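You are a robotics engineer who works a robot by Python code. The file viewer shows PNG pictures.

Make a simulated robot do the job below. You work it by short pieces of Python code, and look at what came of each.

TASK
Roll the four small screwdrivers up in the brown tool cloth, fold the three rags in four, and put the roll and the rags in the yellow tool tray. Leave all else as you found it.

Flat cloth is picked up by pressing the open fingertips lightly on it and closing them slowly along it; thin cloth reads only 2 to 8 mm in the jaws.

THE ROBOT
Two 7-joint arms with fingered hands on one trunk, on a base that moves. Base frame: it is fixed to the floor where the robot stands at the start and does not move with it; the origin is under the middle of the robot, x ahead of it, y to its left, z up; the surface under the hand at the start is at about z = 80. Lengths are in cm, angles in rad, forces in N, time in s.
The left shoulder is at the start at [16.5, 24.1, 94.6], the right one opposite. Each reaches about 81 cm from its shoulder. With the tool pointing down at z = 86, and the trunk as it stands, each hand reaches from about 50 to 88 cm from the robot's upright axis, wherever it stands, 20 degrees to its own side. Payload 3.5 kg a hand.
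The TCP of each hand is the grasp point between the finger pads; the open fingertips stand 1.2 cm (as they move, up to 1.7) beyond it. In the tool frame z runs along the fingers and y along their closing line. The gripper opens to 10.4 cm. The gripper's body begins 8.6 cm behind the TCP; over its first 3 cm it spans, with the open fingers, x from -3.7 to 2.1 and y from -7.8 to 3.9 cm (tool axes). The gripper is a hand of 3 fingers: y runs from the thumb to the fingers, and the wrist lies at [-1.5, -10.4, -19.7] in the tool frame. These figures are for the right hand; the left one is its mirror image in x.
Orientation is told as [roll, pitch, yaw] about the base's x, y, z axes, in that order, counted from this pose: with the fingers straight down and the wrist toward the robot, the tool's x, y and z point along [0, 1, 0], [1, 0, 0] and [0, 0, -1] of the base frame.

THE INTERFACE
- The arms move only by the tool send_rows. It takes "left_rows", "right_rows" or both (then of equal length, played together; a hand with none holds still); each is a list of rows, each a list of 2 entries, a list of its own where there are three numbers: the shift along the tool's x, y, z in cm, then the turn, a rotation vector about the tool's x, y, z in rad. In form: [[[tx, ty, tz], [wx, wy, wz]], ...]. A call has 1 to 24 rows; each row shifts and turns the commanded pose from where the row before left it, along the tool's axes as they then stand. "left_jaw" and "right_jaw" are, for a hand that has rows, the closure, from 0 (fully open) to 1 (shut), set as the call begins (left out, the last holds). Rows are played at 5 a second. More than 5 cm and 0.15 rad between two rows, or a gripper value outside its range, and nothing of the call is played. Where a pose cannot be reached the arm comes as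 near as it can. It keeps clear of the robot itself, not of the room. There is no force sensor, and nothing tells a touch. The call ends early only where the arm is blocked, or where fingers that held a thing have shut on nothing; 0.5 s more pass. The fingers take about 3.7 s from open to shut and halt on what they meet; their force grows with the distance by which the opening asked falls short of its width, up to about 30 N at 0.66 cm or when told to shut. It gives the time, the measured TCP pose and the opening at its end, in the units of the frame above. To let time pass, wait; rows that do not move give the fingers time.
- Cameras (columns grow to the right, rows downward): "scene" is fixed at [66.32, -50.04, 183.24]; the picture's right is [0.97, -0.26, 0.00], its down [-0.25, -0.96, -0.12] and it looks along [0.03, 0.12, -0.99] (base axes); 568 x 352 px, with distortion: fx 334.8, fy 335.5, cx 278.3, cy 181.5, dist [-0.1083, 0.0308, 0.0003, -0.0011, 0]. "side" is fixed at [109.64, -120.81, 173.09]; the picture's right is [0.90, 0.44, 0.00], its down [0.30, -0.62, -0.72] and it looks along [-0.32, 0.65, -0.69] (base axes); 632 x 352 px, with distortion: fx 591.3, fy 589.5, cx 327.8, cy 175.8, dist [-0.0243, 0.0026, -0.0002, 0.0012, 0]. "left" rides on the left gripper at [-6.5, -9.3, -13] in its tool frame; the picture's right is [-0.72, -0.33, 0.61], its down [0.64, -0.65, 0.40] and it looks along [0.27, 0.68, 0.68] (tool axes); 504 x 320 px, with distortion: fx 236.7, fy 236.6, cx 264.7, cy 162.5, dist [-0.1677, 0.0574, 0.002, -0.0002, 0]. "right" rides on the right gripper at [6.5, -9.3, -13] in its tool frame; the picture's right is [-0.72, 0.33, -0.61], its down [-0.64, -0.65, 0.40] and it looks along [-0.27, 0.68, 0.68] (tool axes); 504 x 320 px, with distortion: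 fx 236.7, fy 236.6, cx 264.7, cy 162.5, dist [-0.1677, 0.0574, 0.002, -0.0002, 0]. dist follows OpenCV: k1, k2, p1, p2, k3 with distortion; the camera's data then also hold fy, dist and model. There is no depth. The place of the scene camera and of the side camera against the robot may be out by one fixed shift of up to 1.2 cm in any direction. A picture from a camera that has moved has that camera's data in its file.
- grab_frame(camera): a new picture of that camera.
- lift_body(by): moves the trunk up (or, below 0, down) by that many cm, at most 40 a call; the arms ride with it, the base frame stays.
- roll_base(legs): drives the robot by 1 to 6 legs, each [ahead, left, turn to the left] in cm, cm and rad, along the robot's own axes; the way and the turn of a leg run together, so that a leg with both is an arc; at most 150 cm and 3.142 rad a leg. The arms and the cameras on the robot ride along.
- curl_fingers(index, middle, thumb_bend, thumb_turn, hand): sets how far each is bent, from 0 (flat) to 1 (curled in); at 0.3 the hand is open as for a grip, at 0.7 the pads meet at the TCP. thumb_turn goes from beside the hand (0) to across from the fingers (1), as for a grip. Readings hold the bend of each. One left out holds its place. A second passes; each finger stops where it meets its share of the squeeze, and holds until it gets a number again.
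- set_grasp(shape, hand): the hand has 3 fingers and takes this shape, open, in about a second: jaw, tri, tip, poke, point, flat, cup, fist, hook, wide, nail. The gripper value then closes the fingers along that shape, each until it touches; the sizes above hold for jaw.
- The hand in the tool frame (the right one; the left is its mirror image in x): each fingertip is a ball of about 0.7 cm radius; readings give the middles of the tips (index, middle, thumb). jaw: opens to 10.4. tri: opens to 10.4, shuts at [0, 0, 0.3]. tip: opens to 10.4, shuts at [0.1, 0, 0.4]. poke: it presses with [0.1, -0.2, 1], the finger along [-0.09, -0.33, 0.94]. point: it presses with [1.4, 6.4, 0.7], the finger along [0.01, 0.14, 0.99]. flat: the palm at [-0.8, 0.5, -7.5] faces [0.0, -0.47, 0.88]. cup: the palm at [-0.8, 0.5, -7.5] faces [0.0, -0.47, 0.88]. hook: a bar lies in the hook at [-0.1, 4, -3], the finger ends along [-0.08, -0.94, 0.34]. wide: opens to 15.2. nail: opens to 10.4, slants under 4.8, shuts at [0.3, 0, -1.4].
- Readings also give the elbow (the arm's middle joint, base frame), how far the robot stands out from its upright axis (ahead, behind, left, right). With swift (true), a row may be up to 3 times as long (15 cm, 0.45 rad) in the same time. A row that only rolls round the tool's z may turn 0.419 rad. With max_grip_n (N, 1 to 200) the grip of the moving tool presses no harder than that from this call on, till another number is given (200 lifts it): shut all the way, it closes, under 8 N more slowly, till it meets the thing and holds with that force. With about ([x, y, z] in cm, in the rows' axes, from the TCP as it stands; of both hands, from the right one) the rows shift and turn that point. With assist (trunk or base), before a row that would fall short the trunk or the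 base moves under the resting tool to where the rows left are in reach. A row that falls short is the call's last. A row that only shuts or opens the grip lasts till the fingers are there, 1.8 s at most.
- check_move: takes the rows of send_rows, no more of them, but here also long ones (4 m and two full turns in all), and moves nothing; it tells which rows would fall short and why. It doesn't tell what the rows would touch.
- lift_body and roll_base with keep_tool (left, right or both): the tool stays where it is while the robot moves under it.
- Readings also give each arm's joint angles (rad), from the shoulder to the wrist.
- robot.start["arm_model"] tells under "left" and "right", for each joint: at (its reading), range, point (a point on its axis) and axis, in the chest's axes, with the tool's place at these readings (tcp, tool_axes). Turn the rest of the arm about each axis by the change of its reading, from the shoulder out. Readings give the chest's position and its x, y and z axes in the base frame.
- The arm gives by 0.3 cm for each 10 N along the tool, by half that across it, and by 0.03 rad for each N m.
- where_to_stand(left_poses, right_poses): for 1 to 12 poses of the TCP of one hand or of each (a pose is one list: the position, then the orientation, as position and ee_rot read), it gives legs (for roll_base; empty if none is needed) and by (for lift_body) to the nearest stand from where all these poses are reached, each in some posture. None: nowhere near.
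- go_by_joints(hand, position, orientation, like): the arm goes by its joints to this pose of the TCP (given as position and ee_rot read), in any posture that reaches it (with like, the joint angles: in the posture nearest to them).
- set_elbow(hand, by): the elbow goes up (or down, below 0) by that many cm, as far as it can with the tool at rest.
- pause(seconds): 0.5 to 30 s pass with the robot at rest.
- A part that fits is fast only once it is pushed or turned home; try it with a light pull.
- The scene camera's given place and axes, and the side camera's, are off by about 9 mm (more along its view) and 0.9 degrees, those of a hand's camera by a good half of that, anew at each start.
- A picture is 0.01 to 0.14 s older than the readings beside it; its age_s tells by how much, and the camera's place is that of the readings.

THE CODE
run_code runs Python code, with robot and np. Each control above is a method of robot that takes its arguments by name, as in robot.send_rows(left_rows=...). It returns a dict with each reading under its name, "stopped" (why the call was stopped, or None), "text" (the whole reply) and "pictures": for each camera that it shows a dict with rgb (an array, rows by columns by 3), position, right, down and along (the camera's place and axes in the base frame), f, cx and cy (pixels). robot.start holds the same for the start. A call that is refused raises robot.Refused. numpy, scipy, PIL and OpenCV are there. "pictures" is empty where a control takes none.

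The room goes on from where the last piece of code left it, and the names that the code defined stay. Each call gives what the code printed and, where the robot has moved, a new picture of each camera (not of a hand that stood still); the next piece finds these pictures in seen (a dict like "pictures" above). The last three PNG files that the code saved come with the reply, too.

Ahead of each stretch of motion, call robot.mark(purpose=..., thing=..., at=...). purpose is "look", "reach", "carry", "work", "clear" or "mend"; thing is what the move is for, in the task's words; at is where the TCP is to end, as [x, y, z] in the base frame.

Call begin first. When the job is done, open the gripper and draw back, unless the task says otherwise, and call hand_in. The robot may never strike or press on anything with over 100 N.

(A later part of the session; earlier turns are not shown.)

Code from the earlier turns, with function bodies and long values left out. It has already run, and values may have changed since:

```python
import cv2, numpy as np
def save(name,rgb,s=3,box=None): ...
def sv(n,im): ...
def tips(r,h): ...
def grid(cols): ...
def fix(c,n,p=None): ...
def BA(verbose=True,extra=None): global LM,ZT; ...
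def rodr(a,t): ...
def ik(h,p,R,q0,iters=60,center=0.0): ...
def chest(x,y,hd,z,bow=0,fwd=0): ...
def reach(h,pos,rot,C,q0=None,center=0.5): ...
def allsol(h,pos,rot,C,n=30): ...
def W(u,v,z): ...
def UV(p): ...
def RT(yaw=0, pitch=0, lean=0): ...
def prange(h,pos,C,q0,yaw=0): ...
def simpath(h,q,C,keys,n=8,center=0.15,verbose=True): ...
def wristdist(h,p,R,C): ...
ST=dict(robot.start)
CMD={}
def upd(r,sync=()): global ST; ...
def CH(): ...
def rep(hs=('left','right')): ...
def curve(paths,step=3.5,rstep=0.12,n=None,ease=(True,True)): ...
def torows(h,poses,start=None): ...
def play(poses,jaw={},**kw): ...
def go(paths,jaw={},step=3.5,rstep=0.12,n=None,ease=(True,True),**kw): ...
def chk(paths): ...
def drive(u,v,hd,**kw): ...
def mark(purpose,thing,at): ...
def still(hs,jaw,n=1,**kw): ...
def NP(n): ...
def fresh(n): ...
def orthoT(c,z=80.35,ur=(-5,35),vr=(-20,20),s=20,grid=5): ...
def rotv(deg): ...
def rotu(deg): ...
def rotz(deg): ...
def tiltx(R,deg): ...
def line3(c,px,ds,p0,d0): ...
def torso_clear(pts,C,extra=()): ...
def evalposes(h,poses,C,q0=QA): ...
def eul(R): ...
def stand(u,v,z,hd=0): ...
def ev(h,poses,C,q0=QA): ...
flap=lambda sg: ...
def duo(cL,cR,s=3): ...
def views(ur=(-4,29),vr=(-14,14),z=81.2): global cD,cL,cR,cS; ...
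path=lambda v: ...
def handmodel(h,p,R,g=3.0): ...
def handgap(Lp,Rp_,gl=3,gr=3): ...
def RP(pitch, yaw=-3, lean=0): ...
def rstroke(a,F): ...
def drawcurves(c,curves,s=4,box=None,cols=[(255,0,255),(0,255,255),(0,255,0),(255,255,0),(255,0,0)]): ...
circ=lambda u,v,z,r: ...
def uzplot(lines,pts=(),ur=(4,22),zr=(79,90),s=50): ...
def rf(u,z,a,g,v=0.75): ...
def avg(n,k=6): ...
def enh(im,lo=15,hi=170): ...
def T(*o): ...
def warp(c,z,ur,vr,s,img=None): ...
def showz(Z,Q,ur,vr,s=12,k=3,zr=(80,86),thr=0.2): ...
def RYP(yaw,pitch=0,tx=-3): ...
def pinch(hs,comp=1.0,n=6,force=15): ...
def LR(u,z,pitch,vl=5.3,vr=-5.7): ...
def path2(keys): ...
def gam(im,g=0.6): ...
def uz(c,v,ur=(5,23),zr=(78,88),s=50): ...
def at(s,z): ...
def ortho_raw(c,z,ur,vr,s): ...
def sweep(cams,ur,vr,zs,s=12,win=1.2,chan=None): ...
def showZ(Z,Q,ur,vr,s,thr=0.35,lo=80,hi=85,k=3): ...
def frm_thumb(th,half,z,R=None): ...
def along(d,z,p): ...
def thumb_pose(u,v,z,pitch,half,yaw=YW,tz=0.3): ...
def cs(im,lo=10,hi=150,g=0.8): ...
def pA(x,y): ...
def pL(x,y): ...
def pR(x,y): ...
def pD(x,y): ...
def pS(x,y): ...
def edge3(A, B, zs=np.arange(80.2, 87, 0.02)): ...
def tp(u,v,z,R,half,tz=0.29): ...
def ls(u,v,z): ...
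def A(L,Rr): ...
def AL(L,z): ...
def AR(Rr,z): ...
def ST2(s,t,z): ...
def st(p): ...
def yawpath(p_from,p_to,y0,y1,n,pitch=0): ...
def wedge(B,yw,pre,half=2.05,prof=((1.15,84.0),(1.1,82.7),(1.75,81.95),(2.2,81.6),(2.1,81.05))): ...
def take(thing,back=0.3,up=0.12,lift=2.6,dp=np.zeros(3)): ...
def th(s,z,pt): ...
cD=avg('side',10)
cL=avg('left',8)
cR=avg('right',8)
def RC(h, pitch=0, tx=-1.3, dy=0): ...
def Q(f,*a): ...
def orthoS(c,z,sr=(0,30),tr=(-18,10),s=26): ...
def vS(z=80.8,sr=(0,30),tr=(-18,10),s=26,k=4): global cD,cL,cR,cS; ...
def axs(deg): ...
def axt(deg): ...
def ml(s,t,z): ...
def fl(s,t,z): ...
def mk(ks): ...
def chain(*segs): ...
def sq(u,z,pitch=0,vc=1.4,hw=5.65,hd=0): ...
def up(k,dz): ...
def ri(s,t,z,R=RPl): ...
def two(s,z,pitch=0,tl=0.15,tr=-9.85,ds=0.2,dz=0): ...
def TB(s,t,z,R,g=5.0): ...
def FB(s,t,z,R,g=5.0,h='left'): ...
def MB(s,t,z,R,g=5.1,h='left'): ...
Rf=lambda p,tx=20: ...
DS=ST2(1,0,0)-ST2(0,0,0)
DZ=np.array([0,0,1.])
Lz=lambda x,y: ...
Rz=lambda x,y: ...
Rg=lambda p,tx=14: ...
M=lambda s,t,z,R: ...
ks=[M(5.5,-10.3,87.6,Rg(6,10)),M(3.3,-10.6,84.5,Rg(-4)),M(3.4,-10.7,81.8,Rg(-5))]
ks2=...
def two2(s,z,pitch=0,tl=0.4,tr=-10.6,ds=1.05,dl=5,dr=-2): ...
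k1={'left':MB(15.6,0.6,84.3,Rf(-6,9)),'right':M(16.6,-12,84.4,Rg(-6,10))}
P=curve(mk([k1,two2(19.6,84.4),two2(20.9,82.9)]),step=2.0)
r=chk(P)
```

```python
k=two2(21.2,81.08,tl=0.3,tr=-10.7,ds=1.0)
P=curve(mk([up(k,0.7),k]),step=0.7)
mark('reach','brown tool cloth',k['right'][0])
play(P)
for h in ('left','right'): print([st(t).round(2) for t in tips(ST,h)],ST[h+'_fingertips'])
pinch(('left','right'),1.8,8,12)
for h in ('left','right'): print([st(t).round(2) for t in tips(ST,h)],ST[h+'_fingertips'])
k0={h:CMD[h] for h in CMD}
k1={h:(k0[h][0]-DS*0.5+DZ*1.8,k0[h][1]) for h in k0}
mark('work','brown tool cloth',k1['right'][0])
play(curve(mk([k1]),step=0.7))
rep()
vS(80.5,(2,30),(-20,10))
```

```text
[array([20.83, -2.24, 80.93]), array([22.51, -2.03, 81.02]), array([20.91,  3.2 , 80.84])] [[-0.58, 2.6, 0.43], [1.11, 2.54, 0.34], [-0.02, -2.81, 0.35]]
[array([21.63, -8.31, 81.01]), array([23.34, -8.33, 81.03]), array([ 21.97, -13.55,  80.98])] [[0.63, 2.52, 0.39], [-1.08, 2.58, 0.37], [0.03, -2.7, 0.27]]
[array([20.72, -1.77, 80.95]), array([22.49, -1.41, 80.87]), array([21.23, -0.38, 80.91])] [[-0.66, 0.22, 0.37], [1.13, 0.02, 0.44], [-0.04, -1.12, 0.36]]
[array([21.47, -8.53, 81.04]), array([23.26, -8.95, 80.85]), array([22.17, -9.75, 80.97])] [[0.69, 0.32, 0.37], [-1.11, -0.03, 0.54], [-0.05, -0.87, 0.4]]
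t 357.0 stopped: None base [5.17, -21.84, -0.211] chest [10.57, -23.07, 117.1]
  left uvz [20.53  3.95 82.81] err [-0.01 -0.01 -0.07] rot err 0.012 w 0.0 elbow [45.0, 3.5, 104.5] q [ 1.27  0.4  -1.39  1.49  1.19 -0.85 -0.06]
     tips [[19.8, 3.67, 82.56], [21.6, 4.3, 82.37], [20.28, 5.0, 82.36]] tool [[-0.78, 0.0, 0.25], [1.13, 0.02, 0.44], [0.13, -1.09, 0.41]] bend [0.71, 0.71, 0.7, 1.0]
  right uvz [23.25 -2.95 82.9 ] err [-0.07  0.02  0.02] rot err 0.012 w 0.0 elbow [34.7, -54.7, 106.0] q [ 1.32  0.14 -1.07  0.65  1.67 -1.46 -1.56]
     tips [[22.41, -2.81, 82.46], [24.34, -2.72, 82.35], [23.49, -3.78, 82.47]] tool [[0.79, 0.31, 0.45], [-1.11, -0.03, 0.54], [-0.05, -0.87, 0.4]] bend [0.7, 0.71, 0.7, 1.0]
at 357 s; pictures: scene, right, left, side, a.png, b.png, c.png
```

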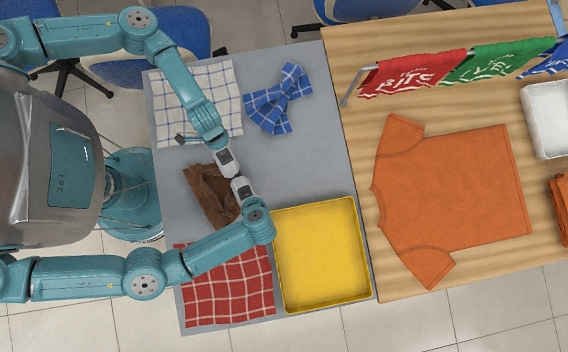

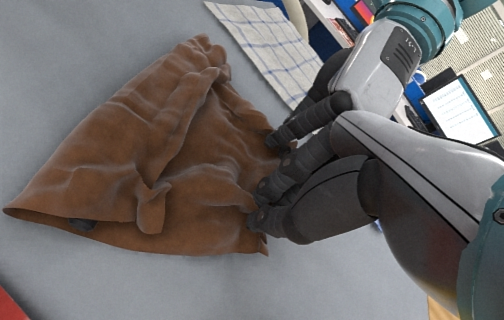

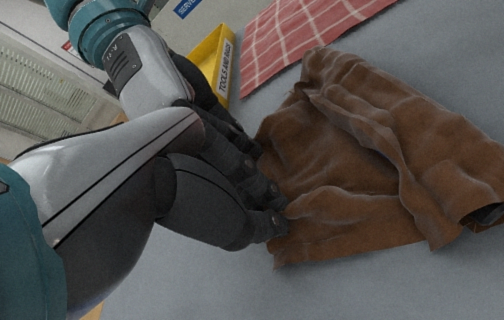

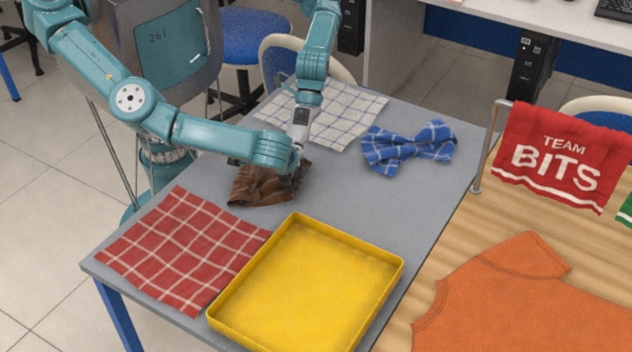

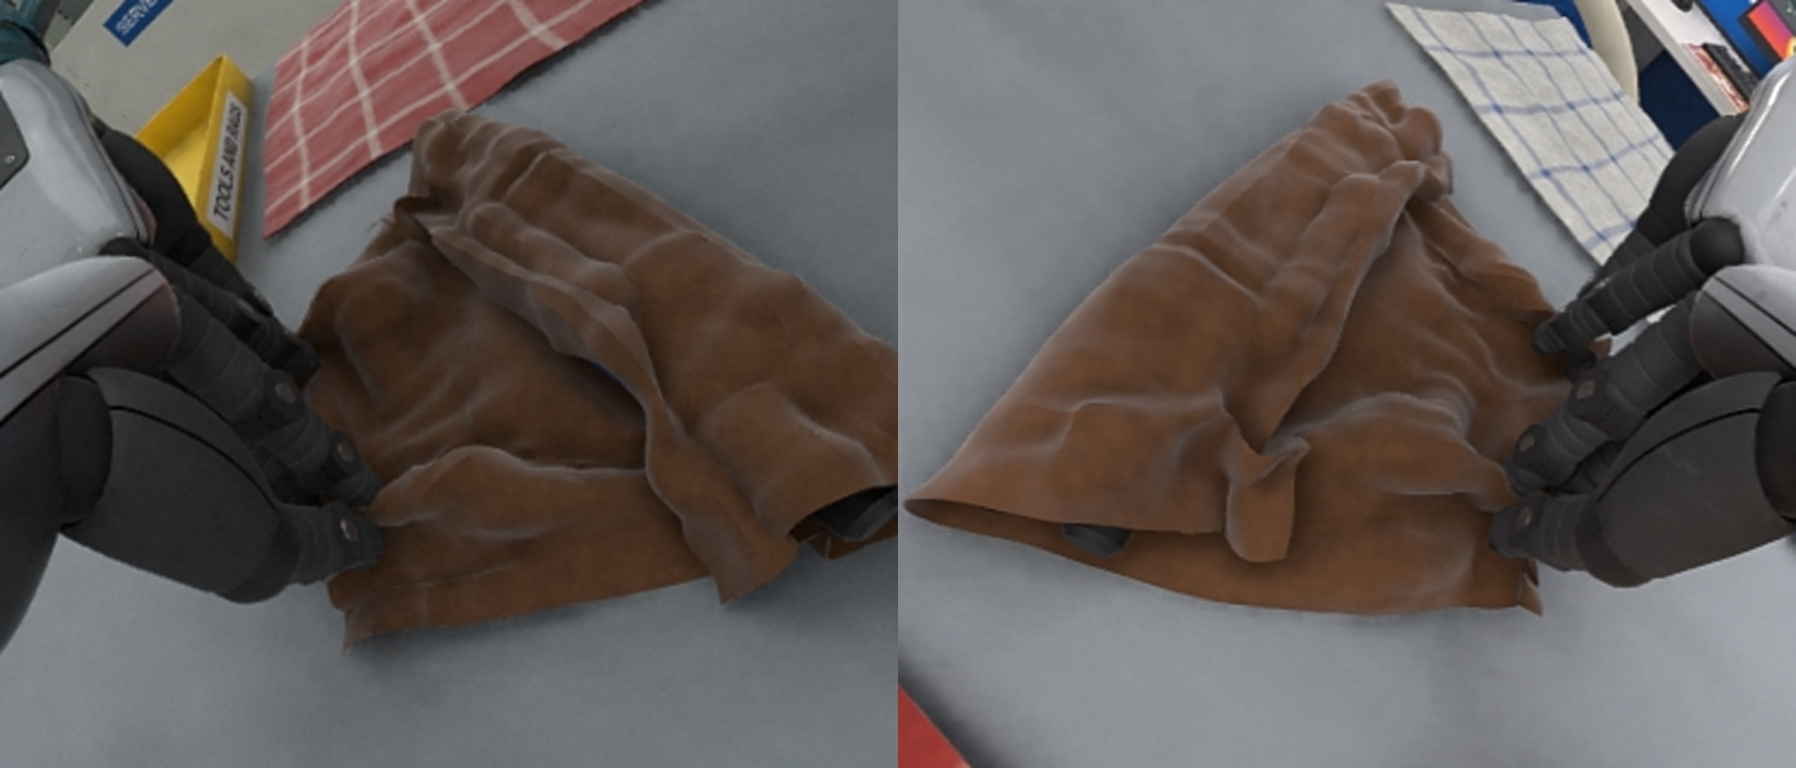

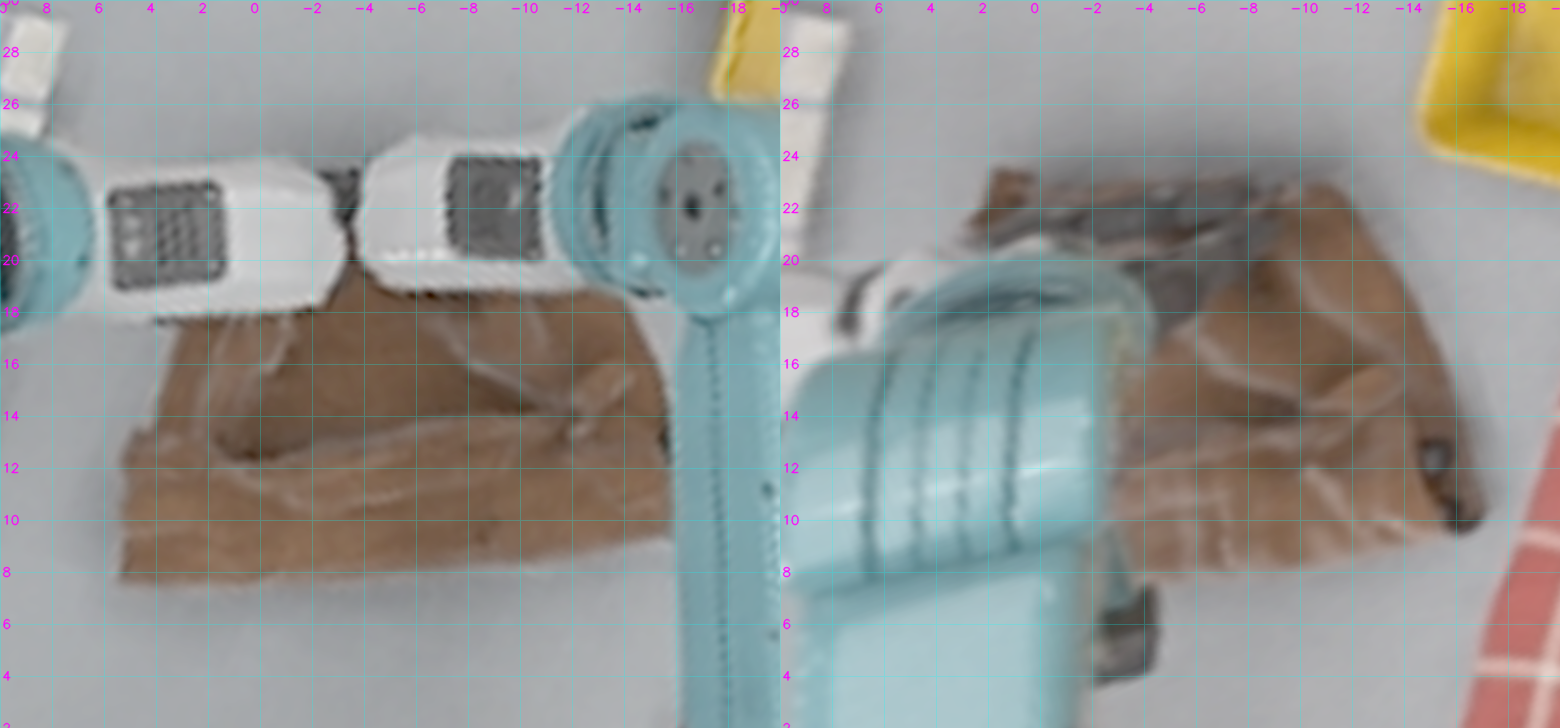

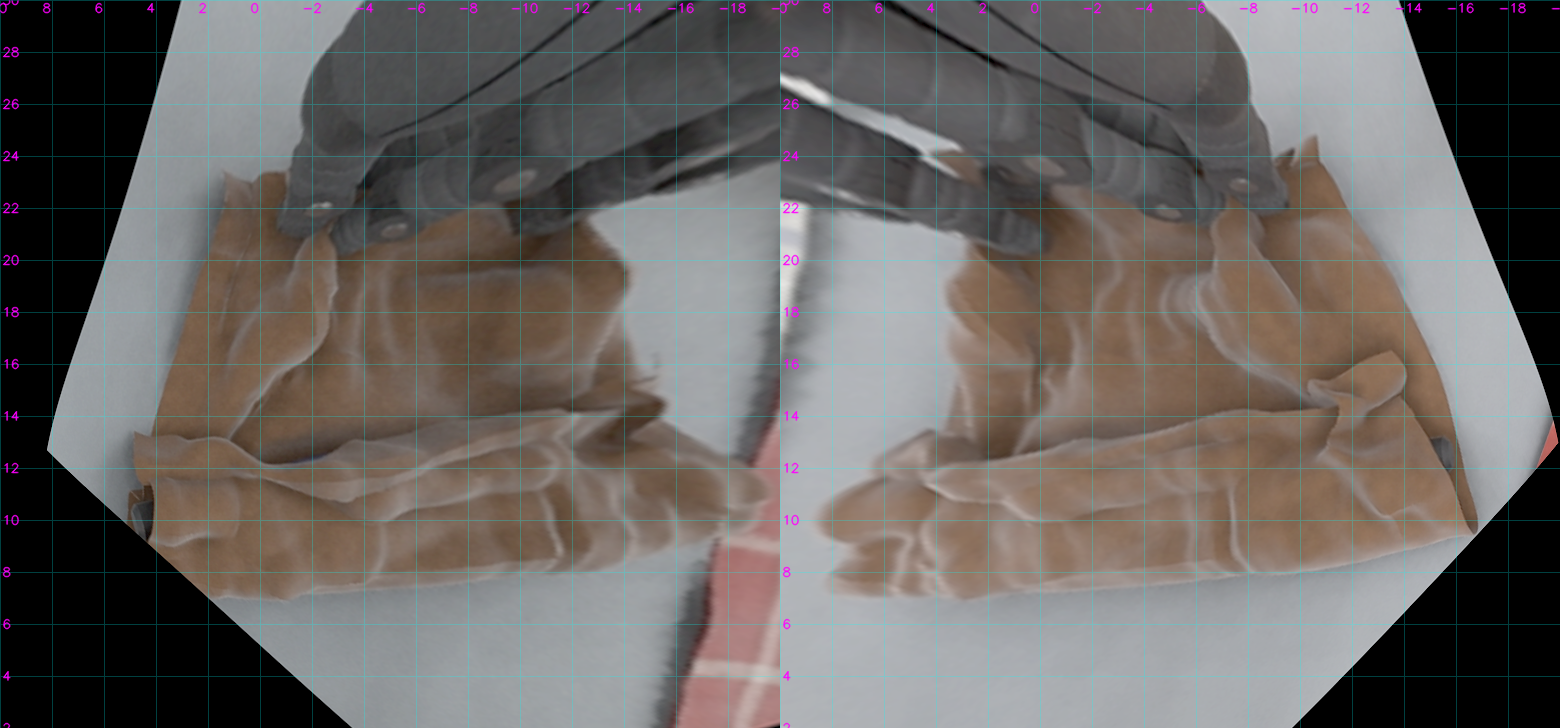

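```python
print(st(CMD['left'][0]),st(CMD['right'][0]),handgap(CMD['left'],CMD['right'],0.7,0.7))
def two3(s,z,pitch=0,tx=-9,tl=-1.35,tr=-9.0,ds=0.85,dl=5,dr=0):
    return {'left':(ST2(s,tl,z),RC('left',pitch,tx,dl)),'right':(ST2(s+ds,tr,z),RC('right',pitch,tx,dr))}
ks=[two3(19.0,85.4,-6,-7,dr=-1),two3(15.5,87.6,-16),two3(11.8,88.0,-26,dr=2),two3(8.6,86.6,-34,dr=3,ds=0.8),two3(6.9,84.4,-38,dr=4,ds=0.7)]
P=curve(mk(ks),step=1.7)
print(len(P['left']),[handgap(a,b,.7,.7)[0] for a,b in zip(P['left'],P['right'])])
r=chk(P)
```

```text
[20.86 -1.49 82.88] [21.76 -8.9  82.88] (0.0, 5, 5)
13 [0.3, 0.8, 1.2, 1.3, 1.4, 1.4, 1.4, 1.4, 1.4, 1.4, 1.5, 1.5, 1.5]
every row is in reach
left fingertips at the last pose, as now bent (base frame): [[42.9, -35.9, 83.6], [44.4, -35.5, 84.7], [43.5, -34.6, 84.0]]
right fingertips at the last pose, as now bent (base frame): [[44.7, -42.7, 83.7], [46.3, -42.6, 84.7], [45.7, -43.7, 84.0]]
at 357 s; pictures: scene, side
```

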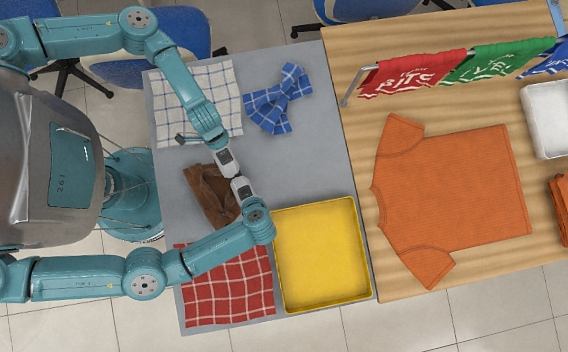

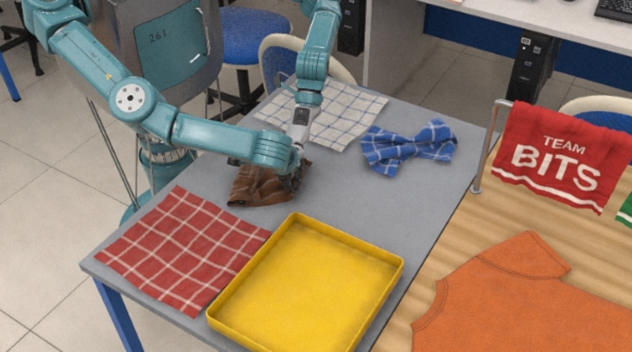

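```python
mark('work','brown tool cloth',P['right'][-1][0])
play(P)
rep()
vS(82,(-2,24),(-20,10))
```

```text
t 360.1 stopped: None base [5.17, -21.84, -0.211] chest [10.59, -23.07, 117.09]
  left uvz [ 6.94  0.4  84.38] err [-0.08 -0.07 -0.02] rot err 0.003 w 0.0 elbow [41.4, 0.4, 98.1] q [ 1.06  0.27 -1.66  2.13 -0.07 -1.39  0.48]
     tips [[6.7, 0.31, 83.78], [7.93, 0.71, 84.67], [7.13, 1.61, 84.03]] tool [[-0.57, -0.04, 0.31], [0.99, -0.02, 0.41], [0.25, -1.16, 0.47]] bend [0.71, 0.71, 0.7, 1.0]
  right uvz [ 9.58 -6.62 84.48] err [-0.08  0.12  0.08] rot err 0.003 w 0.0 elbow [14.4, -71.8, 100.8] q [ 0.7   0.93 -0.87  1.94  1.76 -0.87 -1.8 ]
     tips [[9.1, -6.38, 83.68], [10.7, -6.18, 84.74], [10.18, -7.25, 84.09]] tool [[0.79, 0.31, 0.45], [-1.11, -0.03, 0.54], [-0.05, -0.87, 0.4]] bend [0.7, 0.71, 0.7, 1.0]
at 360 s; pictures: scene, right, left, side, a.png, b.png, c.png
```

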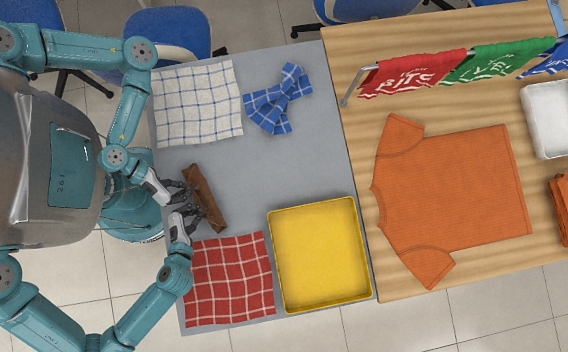

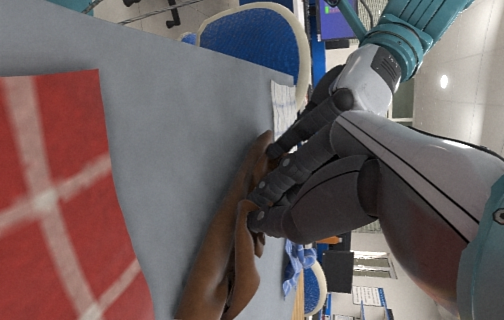

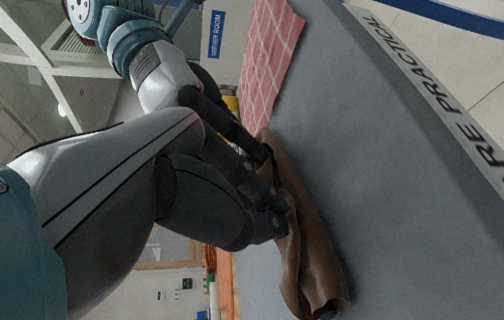

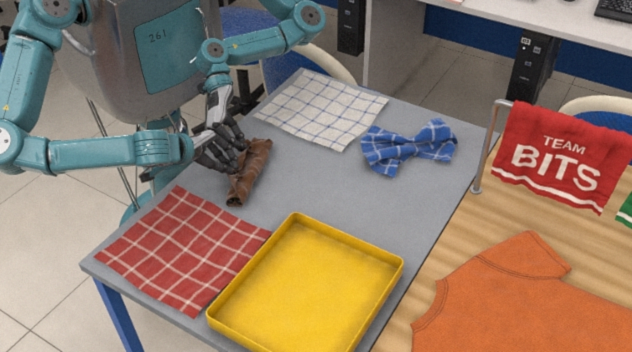

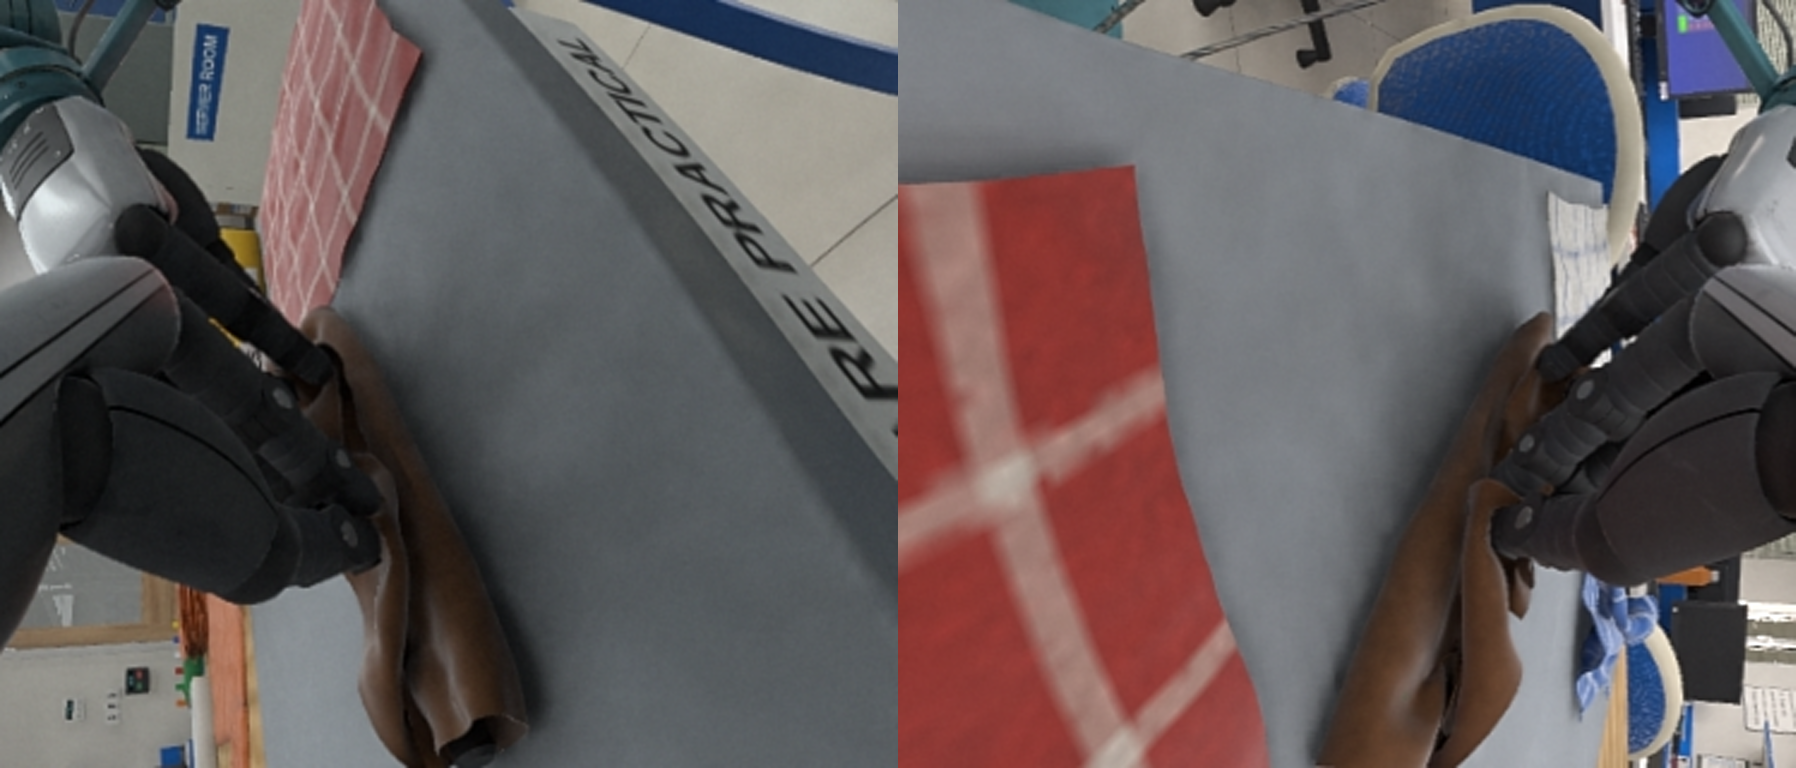

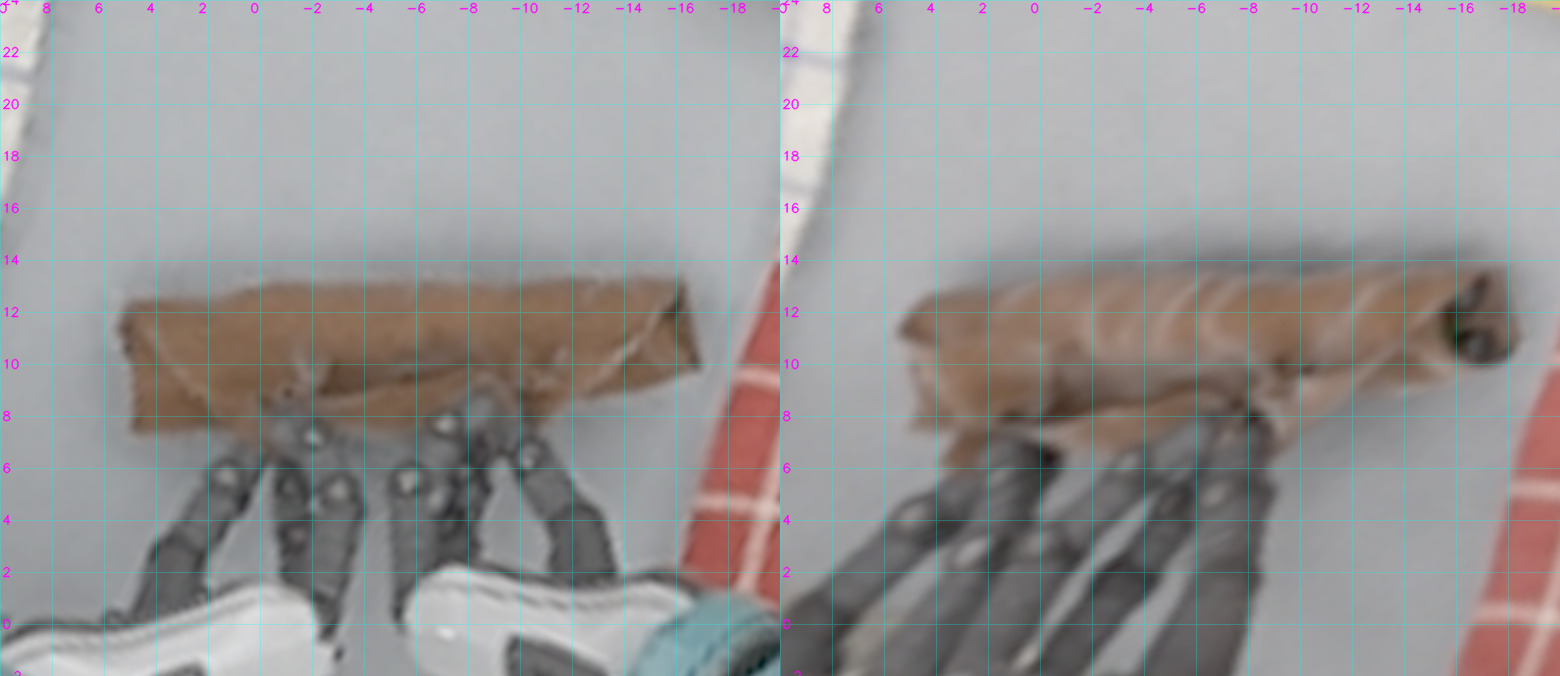

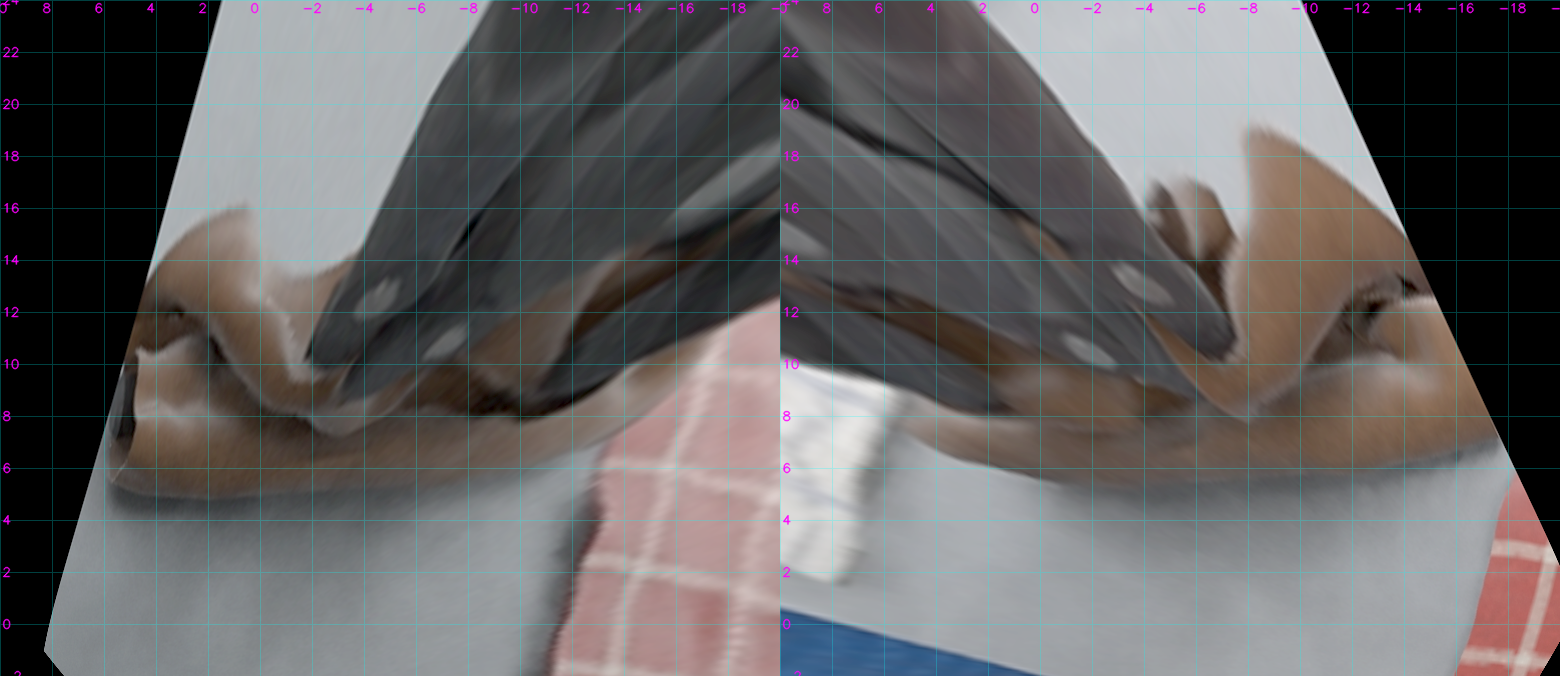

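```python
k=two3(6.1,83.4,-38,dr=4,ds=0.7)
P=curve(mk([k]),step=0.5)
mark('work','brown tool cloth',k['right'][0])
play(P)
vS(82,(-2,24),(-20,10))
save('c.png',cs(cD['rgb'],20,190,0.8),11,(170,115,300,220))
for h in ('left','right'): print([st(t).round(2) for t in tips(ST,h)],ST[h+'_fingertips'])
```

```text
[array([ 5.79, -1.4 , 82.73]), array([ 7.08, -1.32, 83.62]), array([ 6.54, -0.25, 82.98])] [[-0.57, -0.04, 0.31], [0.99, -0.02, 0.41], [0.25, -1.16, 0.47]]
[array([ 6.32, -8.55, 82.65]), array([ 7.92, -8.77, 83.71]), array([ 7.14, -9.67, 83.06])] [[0.79, 0.31, 0.45], [-1.11, -0.03, 0.54], [-0.05, -0.87, 0.4]]
at 361 s; pictures: scene, right, left, side, a.png, b.png, c.png
```

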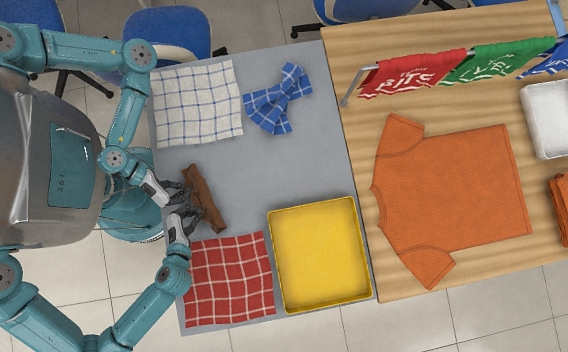

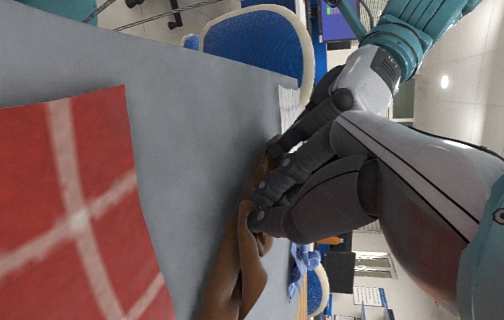

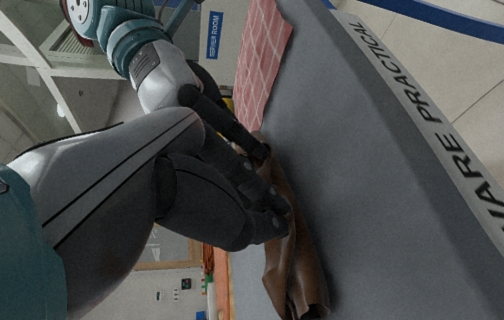

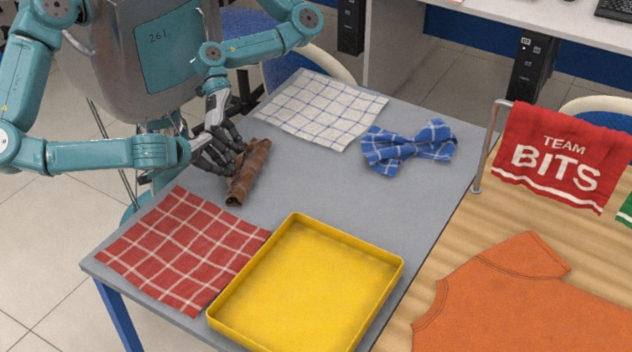

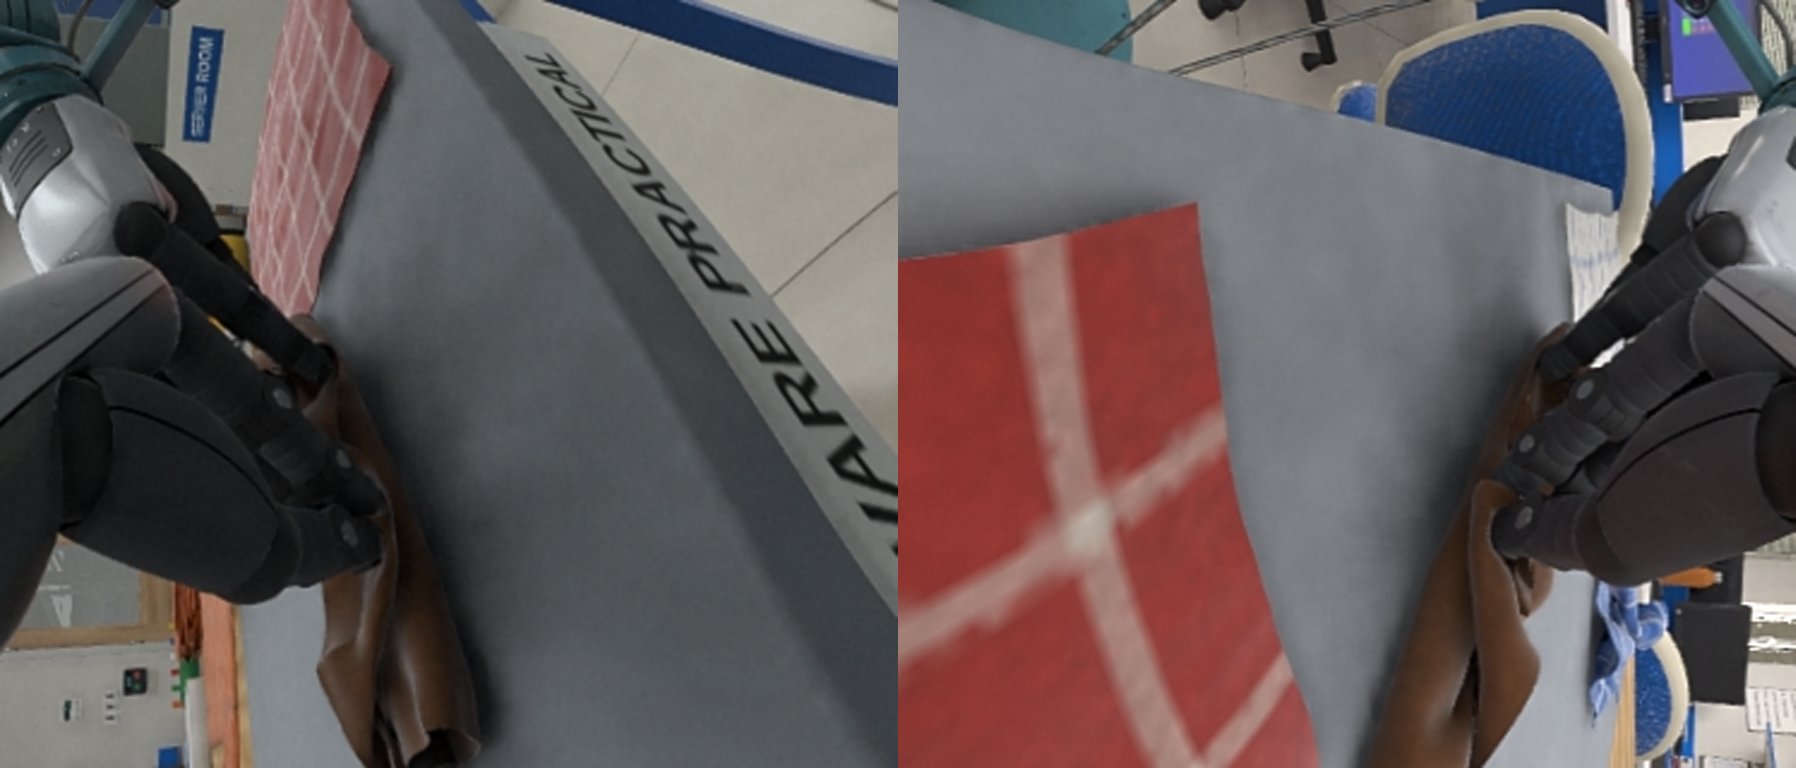

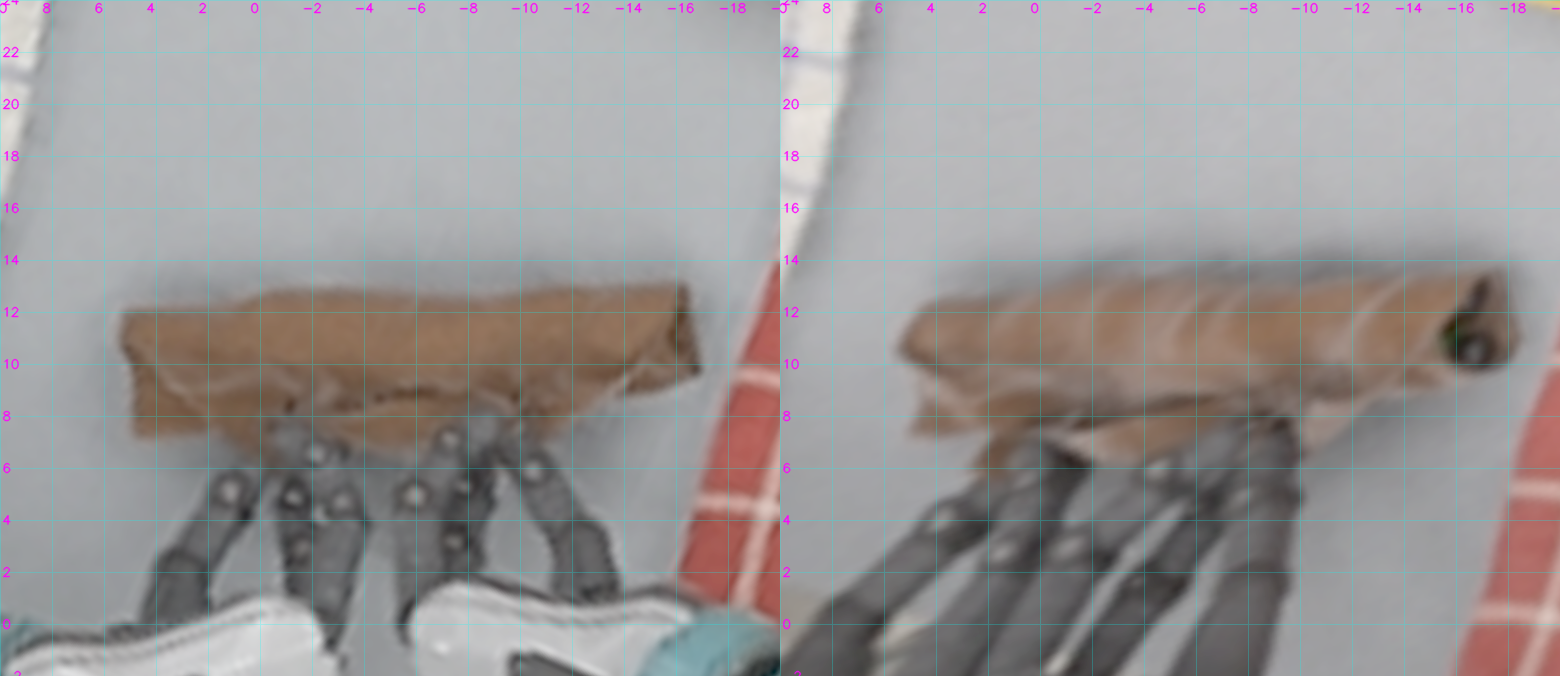

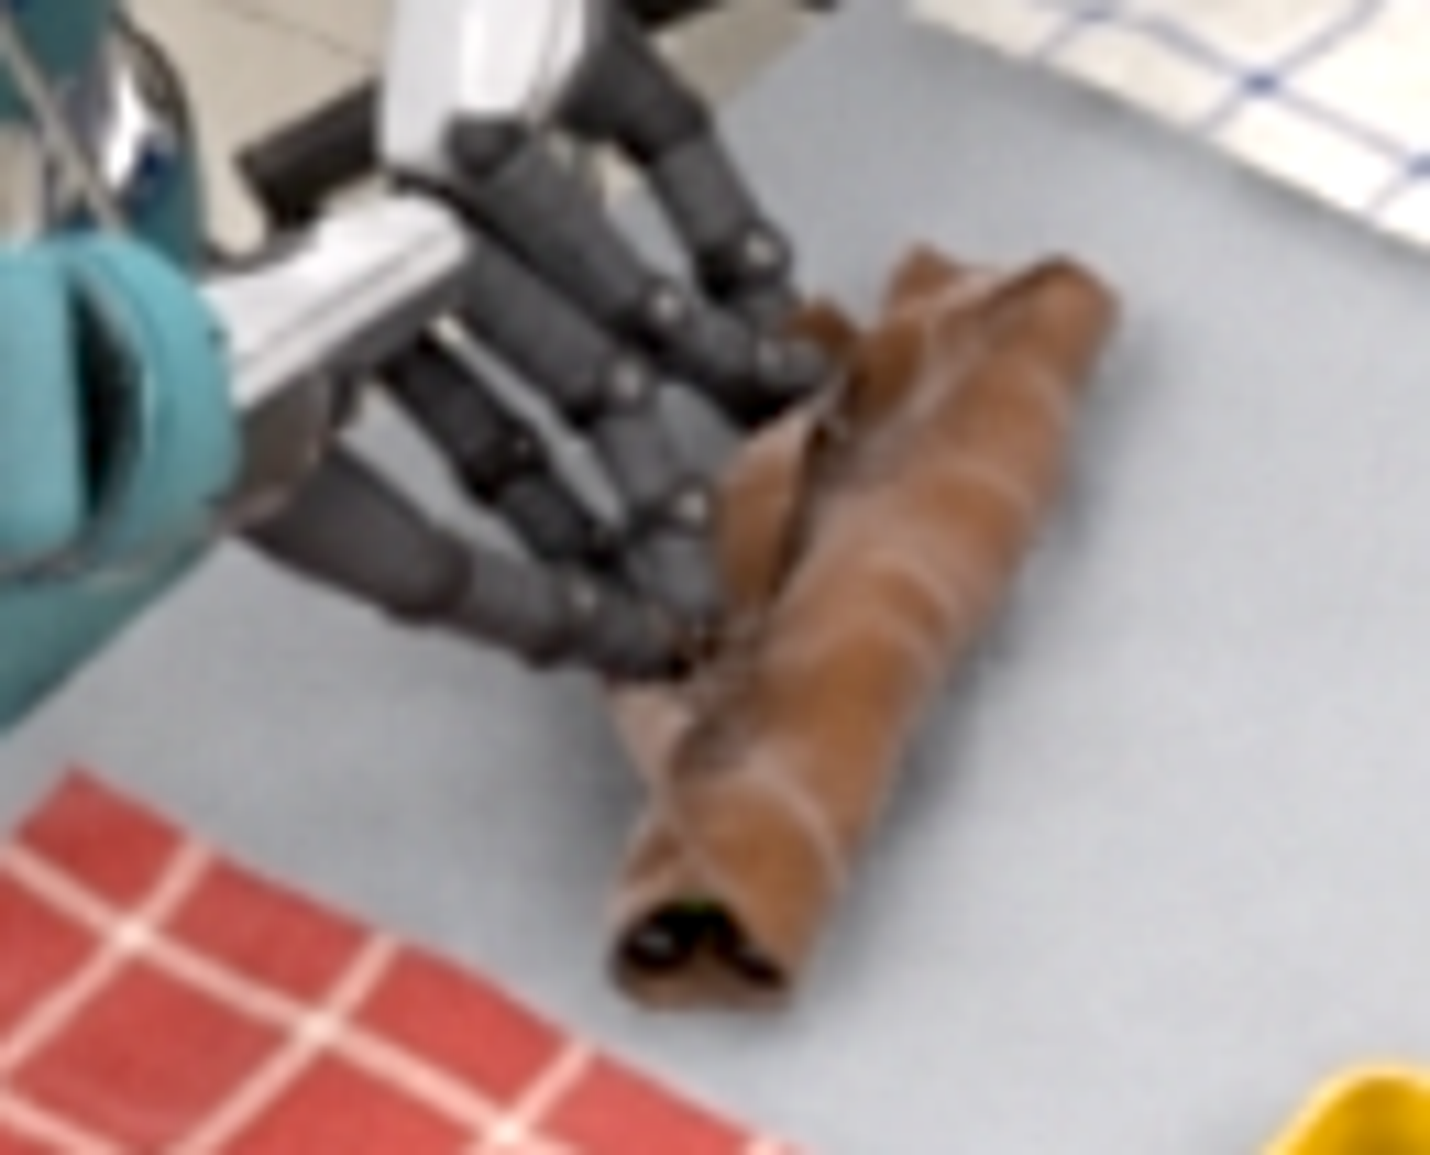

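```python
ks=[two3(6.1-0.05*i,83.4-0.08*i,-38,tl=-1.35+0.5*i,tr=-9.0-0.5*i,dr=4,ds=0.7) for i in (1,2,3,4)]
mark('work','brown tool cloth',ST2(10,-15,87))
play(mk(ks),{'left':0.6,'right':0.6})
Rf=lambda p,tx=12:RC('left',p,tx,3)
Rg=lambda p,tx=12:RC('right',p,tx,3)
k1=two3(4.6,84.2,-35,tx=-6,tl=1.4,tr=-11.8,dr=4,ds=0.7)
k2=two3(5.5,87.2,-22,tx=2,tl=3.4,tr=-14,dr=3,ds=0.7)
k3={'left':MB(10.5,0.0,86.5,Rf(-3)),'right':M(11.2,-10.8,86.5,Rg(-3))}
P=curve(mk([k1,k2,k3]),step=1.8)
r=chk(P)
if 'every row' in r['text']:
    P1={h:P[h][:3] for h in P};P2={h:P[h][3:] for h in P}
    play(P,{'left':0.35,'right':0.35})
    vS(82,(-2,24),(-20,10))
    save('c.png',cs(cD['rgb'],20,190,0.8),11,(170,115,300,220))
    for h in ('left','right'): print([st(t).round(2) for t in tips(ST,h)],ST[h+'_fingertips'])
```

```text
left hand would fall short: row 2 (row 2: the arm would meet the robot's body; short by 0.7 cm and 0.035 rad; another posture of the arm reaches the last pose; with assist the robot looks for a place from which the rows are in reach)
left fingertips at the last pose, as now bent (base frame): [[44.4, -31.9, 86.9], [46.1, -31.8, 86.9], [43.7, -26.4, 88.2]]
right fingertips at the last pose, as now bent (base frame): [[47.9, -46.7, 86.9], [49.5, -46.0, 87.0], [49.6, -52.0, 88.2]]
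at 363 s; pictures: scene, right, left, side
```

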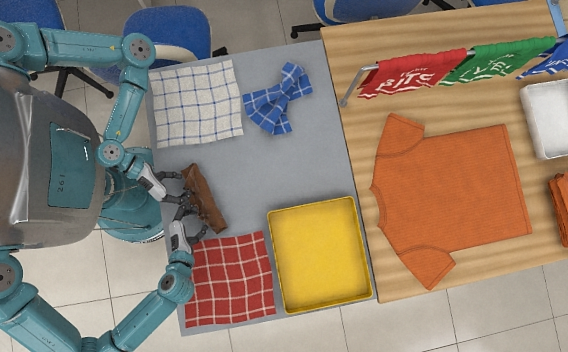

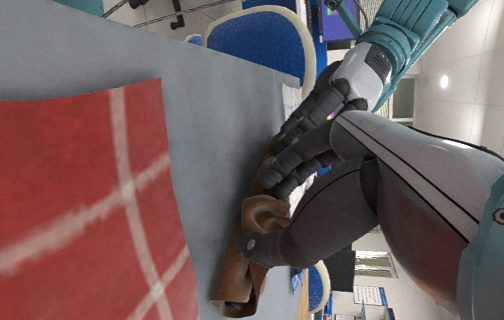

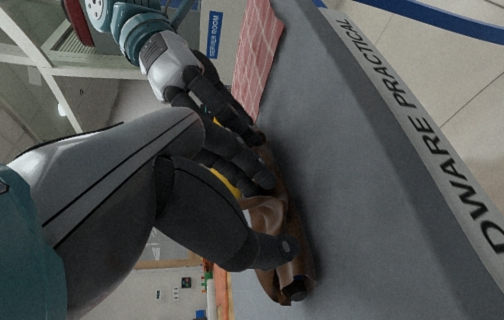

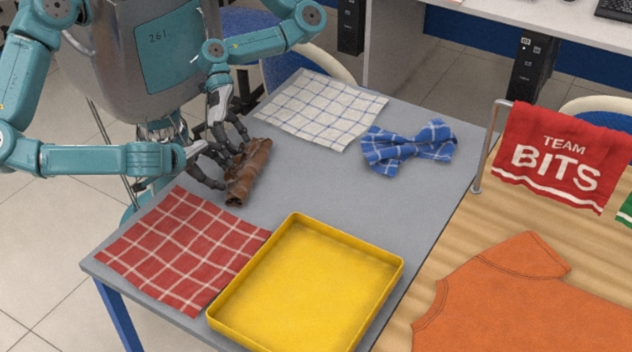

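```python
k1=two3(5.1,84.1,-28,tx=-6,tl=1.2,tr=-11.6,dr=4,ds=0.7)
k2=two3(5.9,87.2,-16,tx=2,tl=3.2,tr=-13.8,dr=3,ds=0.7)
P=curve(mk([k1,k2,k3]),step=1.8)
r=chk(P)
if 'every row' in r['text']:
    play(P,{'left':0.35,'right':0.35})
    vS(82,(-2,24),(-20,10))
    save('c.png',cs(cD['rgb'],20,190,0.8),11,(170,115,300,220))
    for h in ('left','right'): print([st(t).round(2) for t in tips(ST,h)],ST[h+'_fingertips'])
```

```text
every row is in reach
left fingertips at the last pose, as now bent (base frame): [[44.4, -31.9, 86.9], [46.1, -31.6, 87.0], [43.7, -26.4, 88.2]]
right fingertips at the last pose, as now bent (base frame): [[47.9, -46.7, 86.9], [49.5, -46.3, 87.1], [49.6, -52.0, 88.2]]
[array([ 8.7 ,  0.86, 86.64]), array([10.36,  1.  , 86.79]), array([ 8.86,  8.95, 88.47])] [[-0.62, 4.1, 0.39], [1.05, 4.03, 0.34], [0.05, -4.17, 0.3]]
[array([  9.38, -11.86,  86.7 ]), array([ 11.09, -11.61,  86.82]), array([ 10.41, -19.8 ,  88.54])] [[0.64, 4.0, 0.4], [-1.08, 4.14, 0.34], [-0.03, -4.19, 0.28]]
at 365 s; pictures: scene, right, left, side, a.png, b.png, c.png
```

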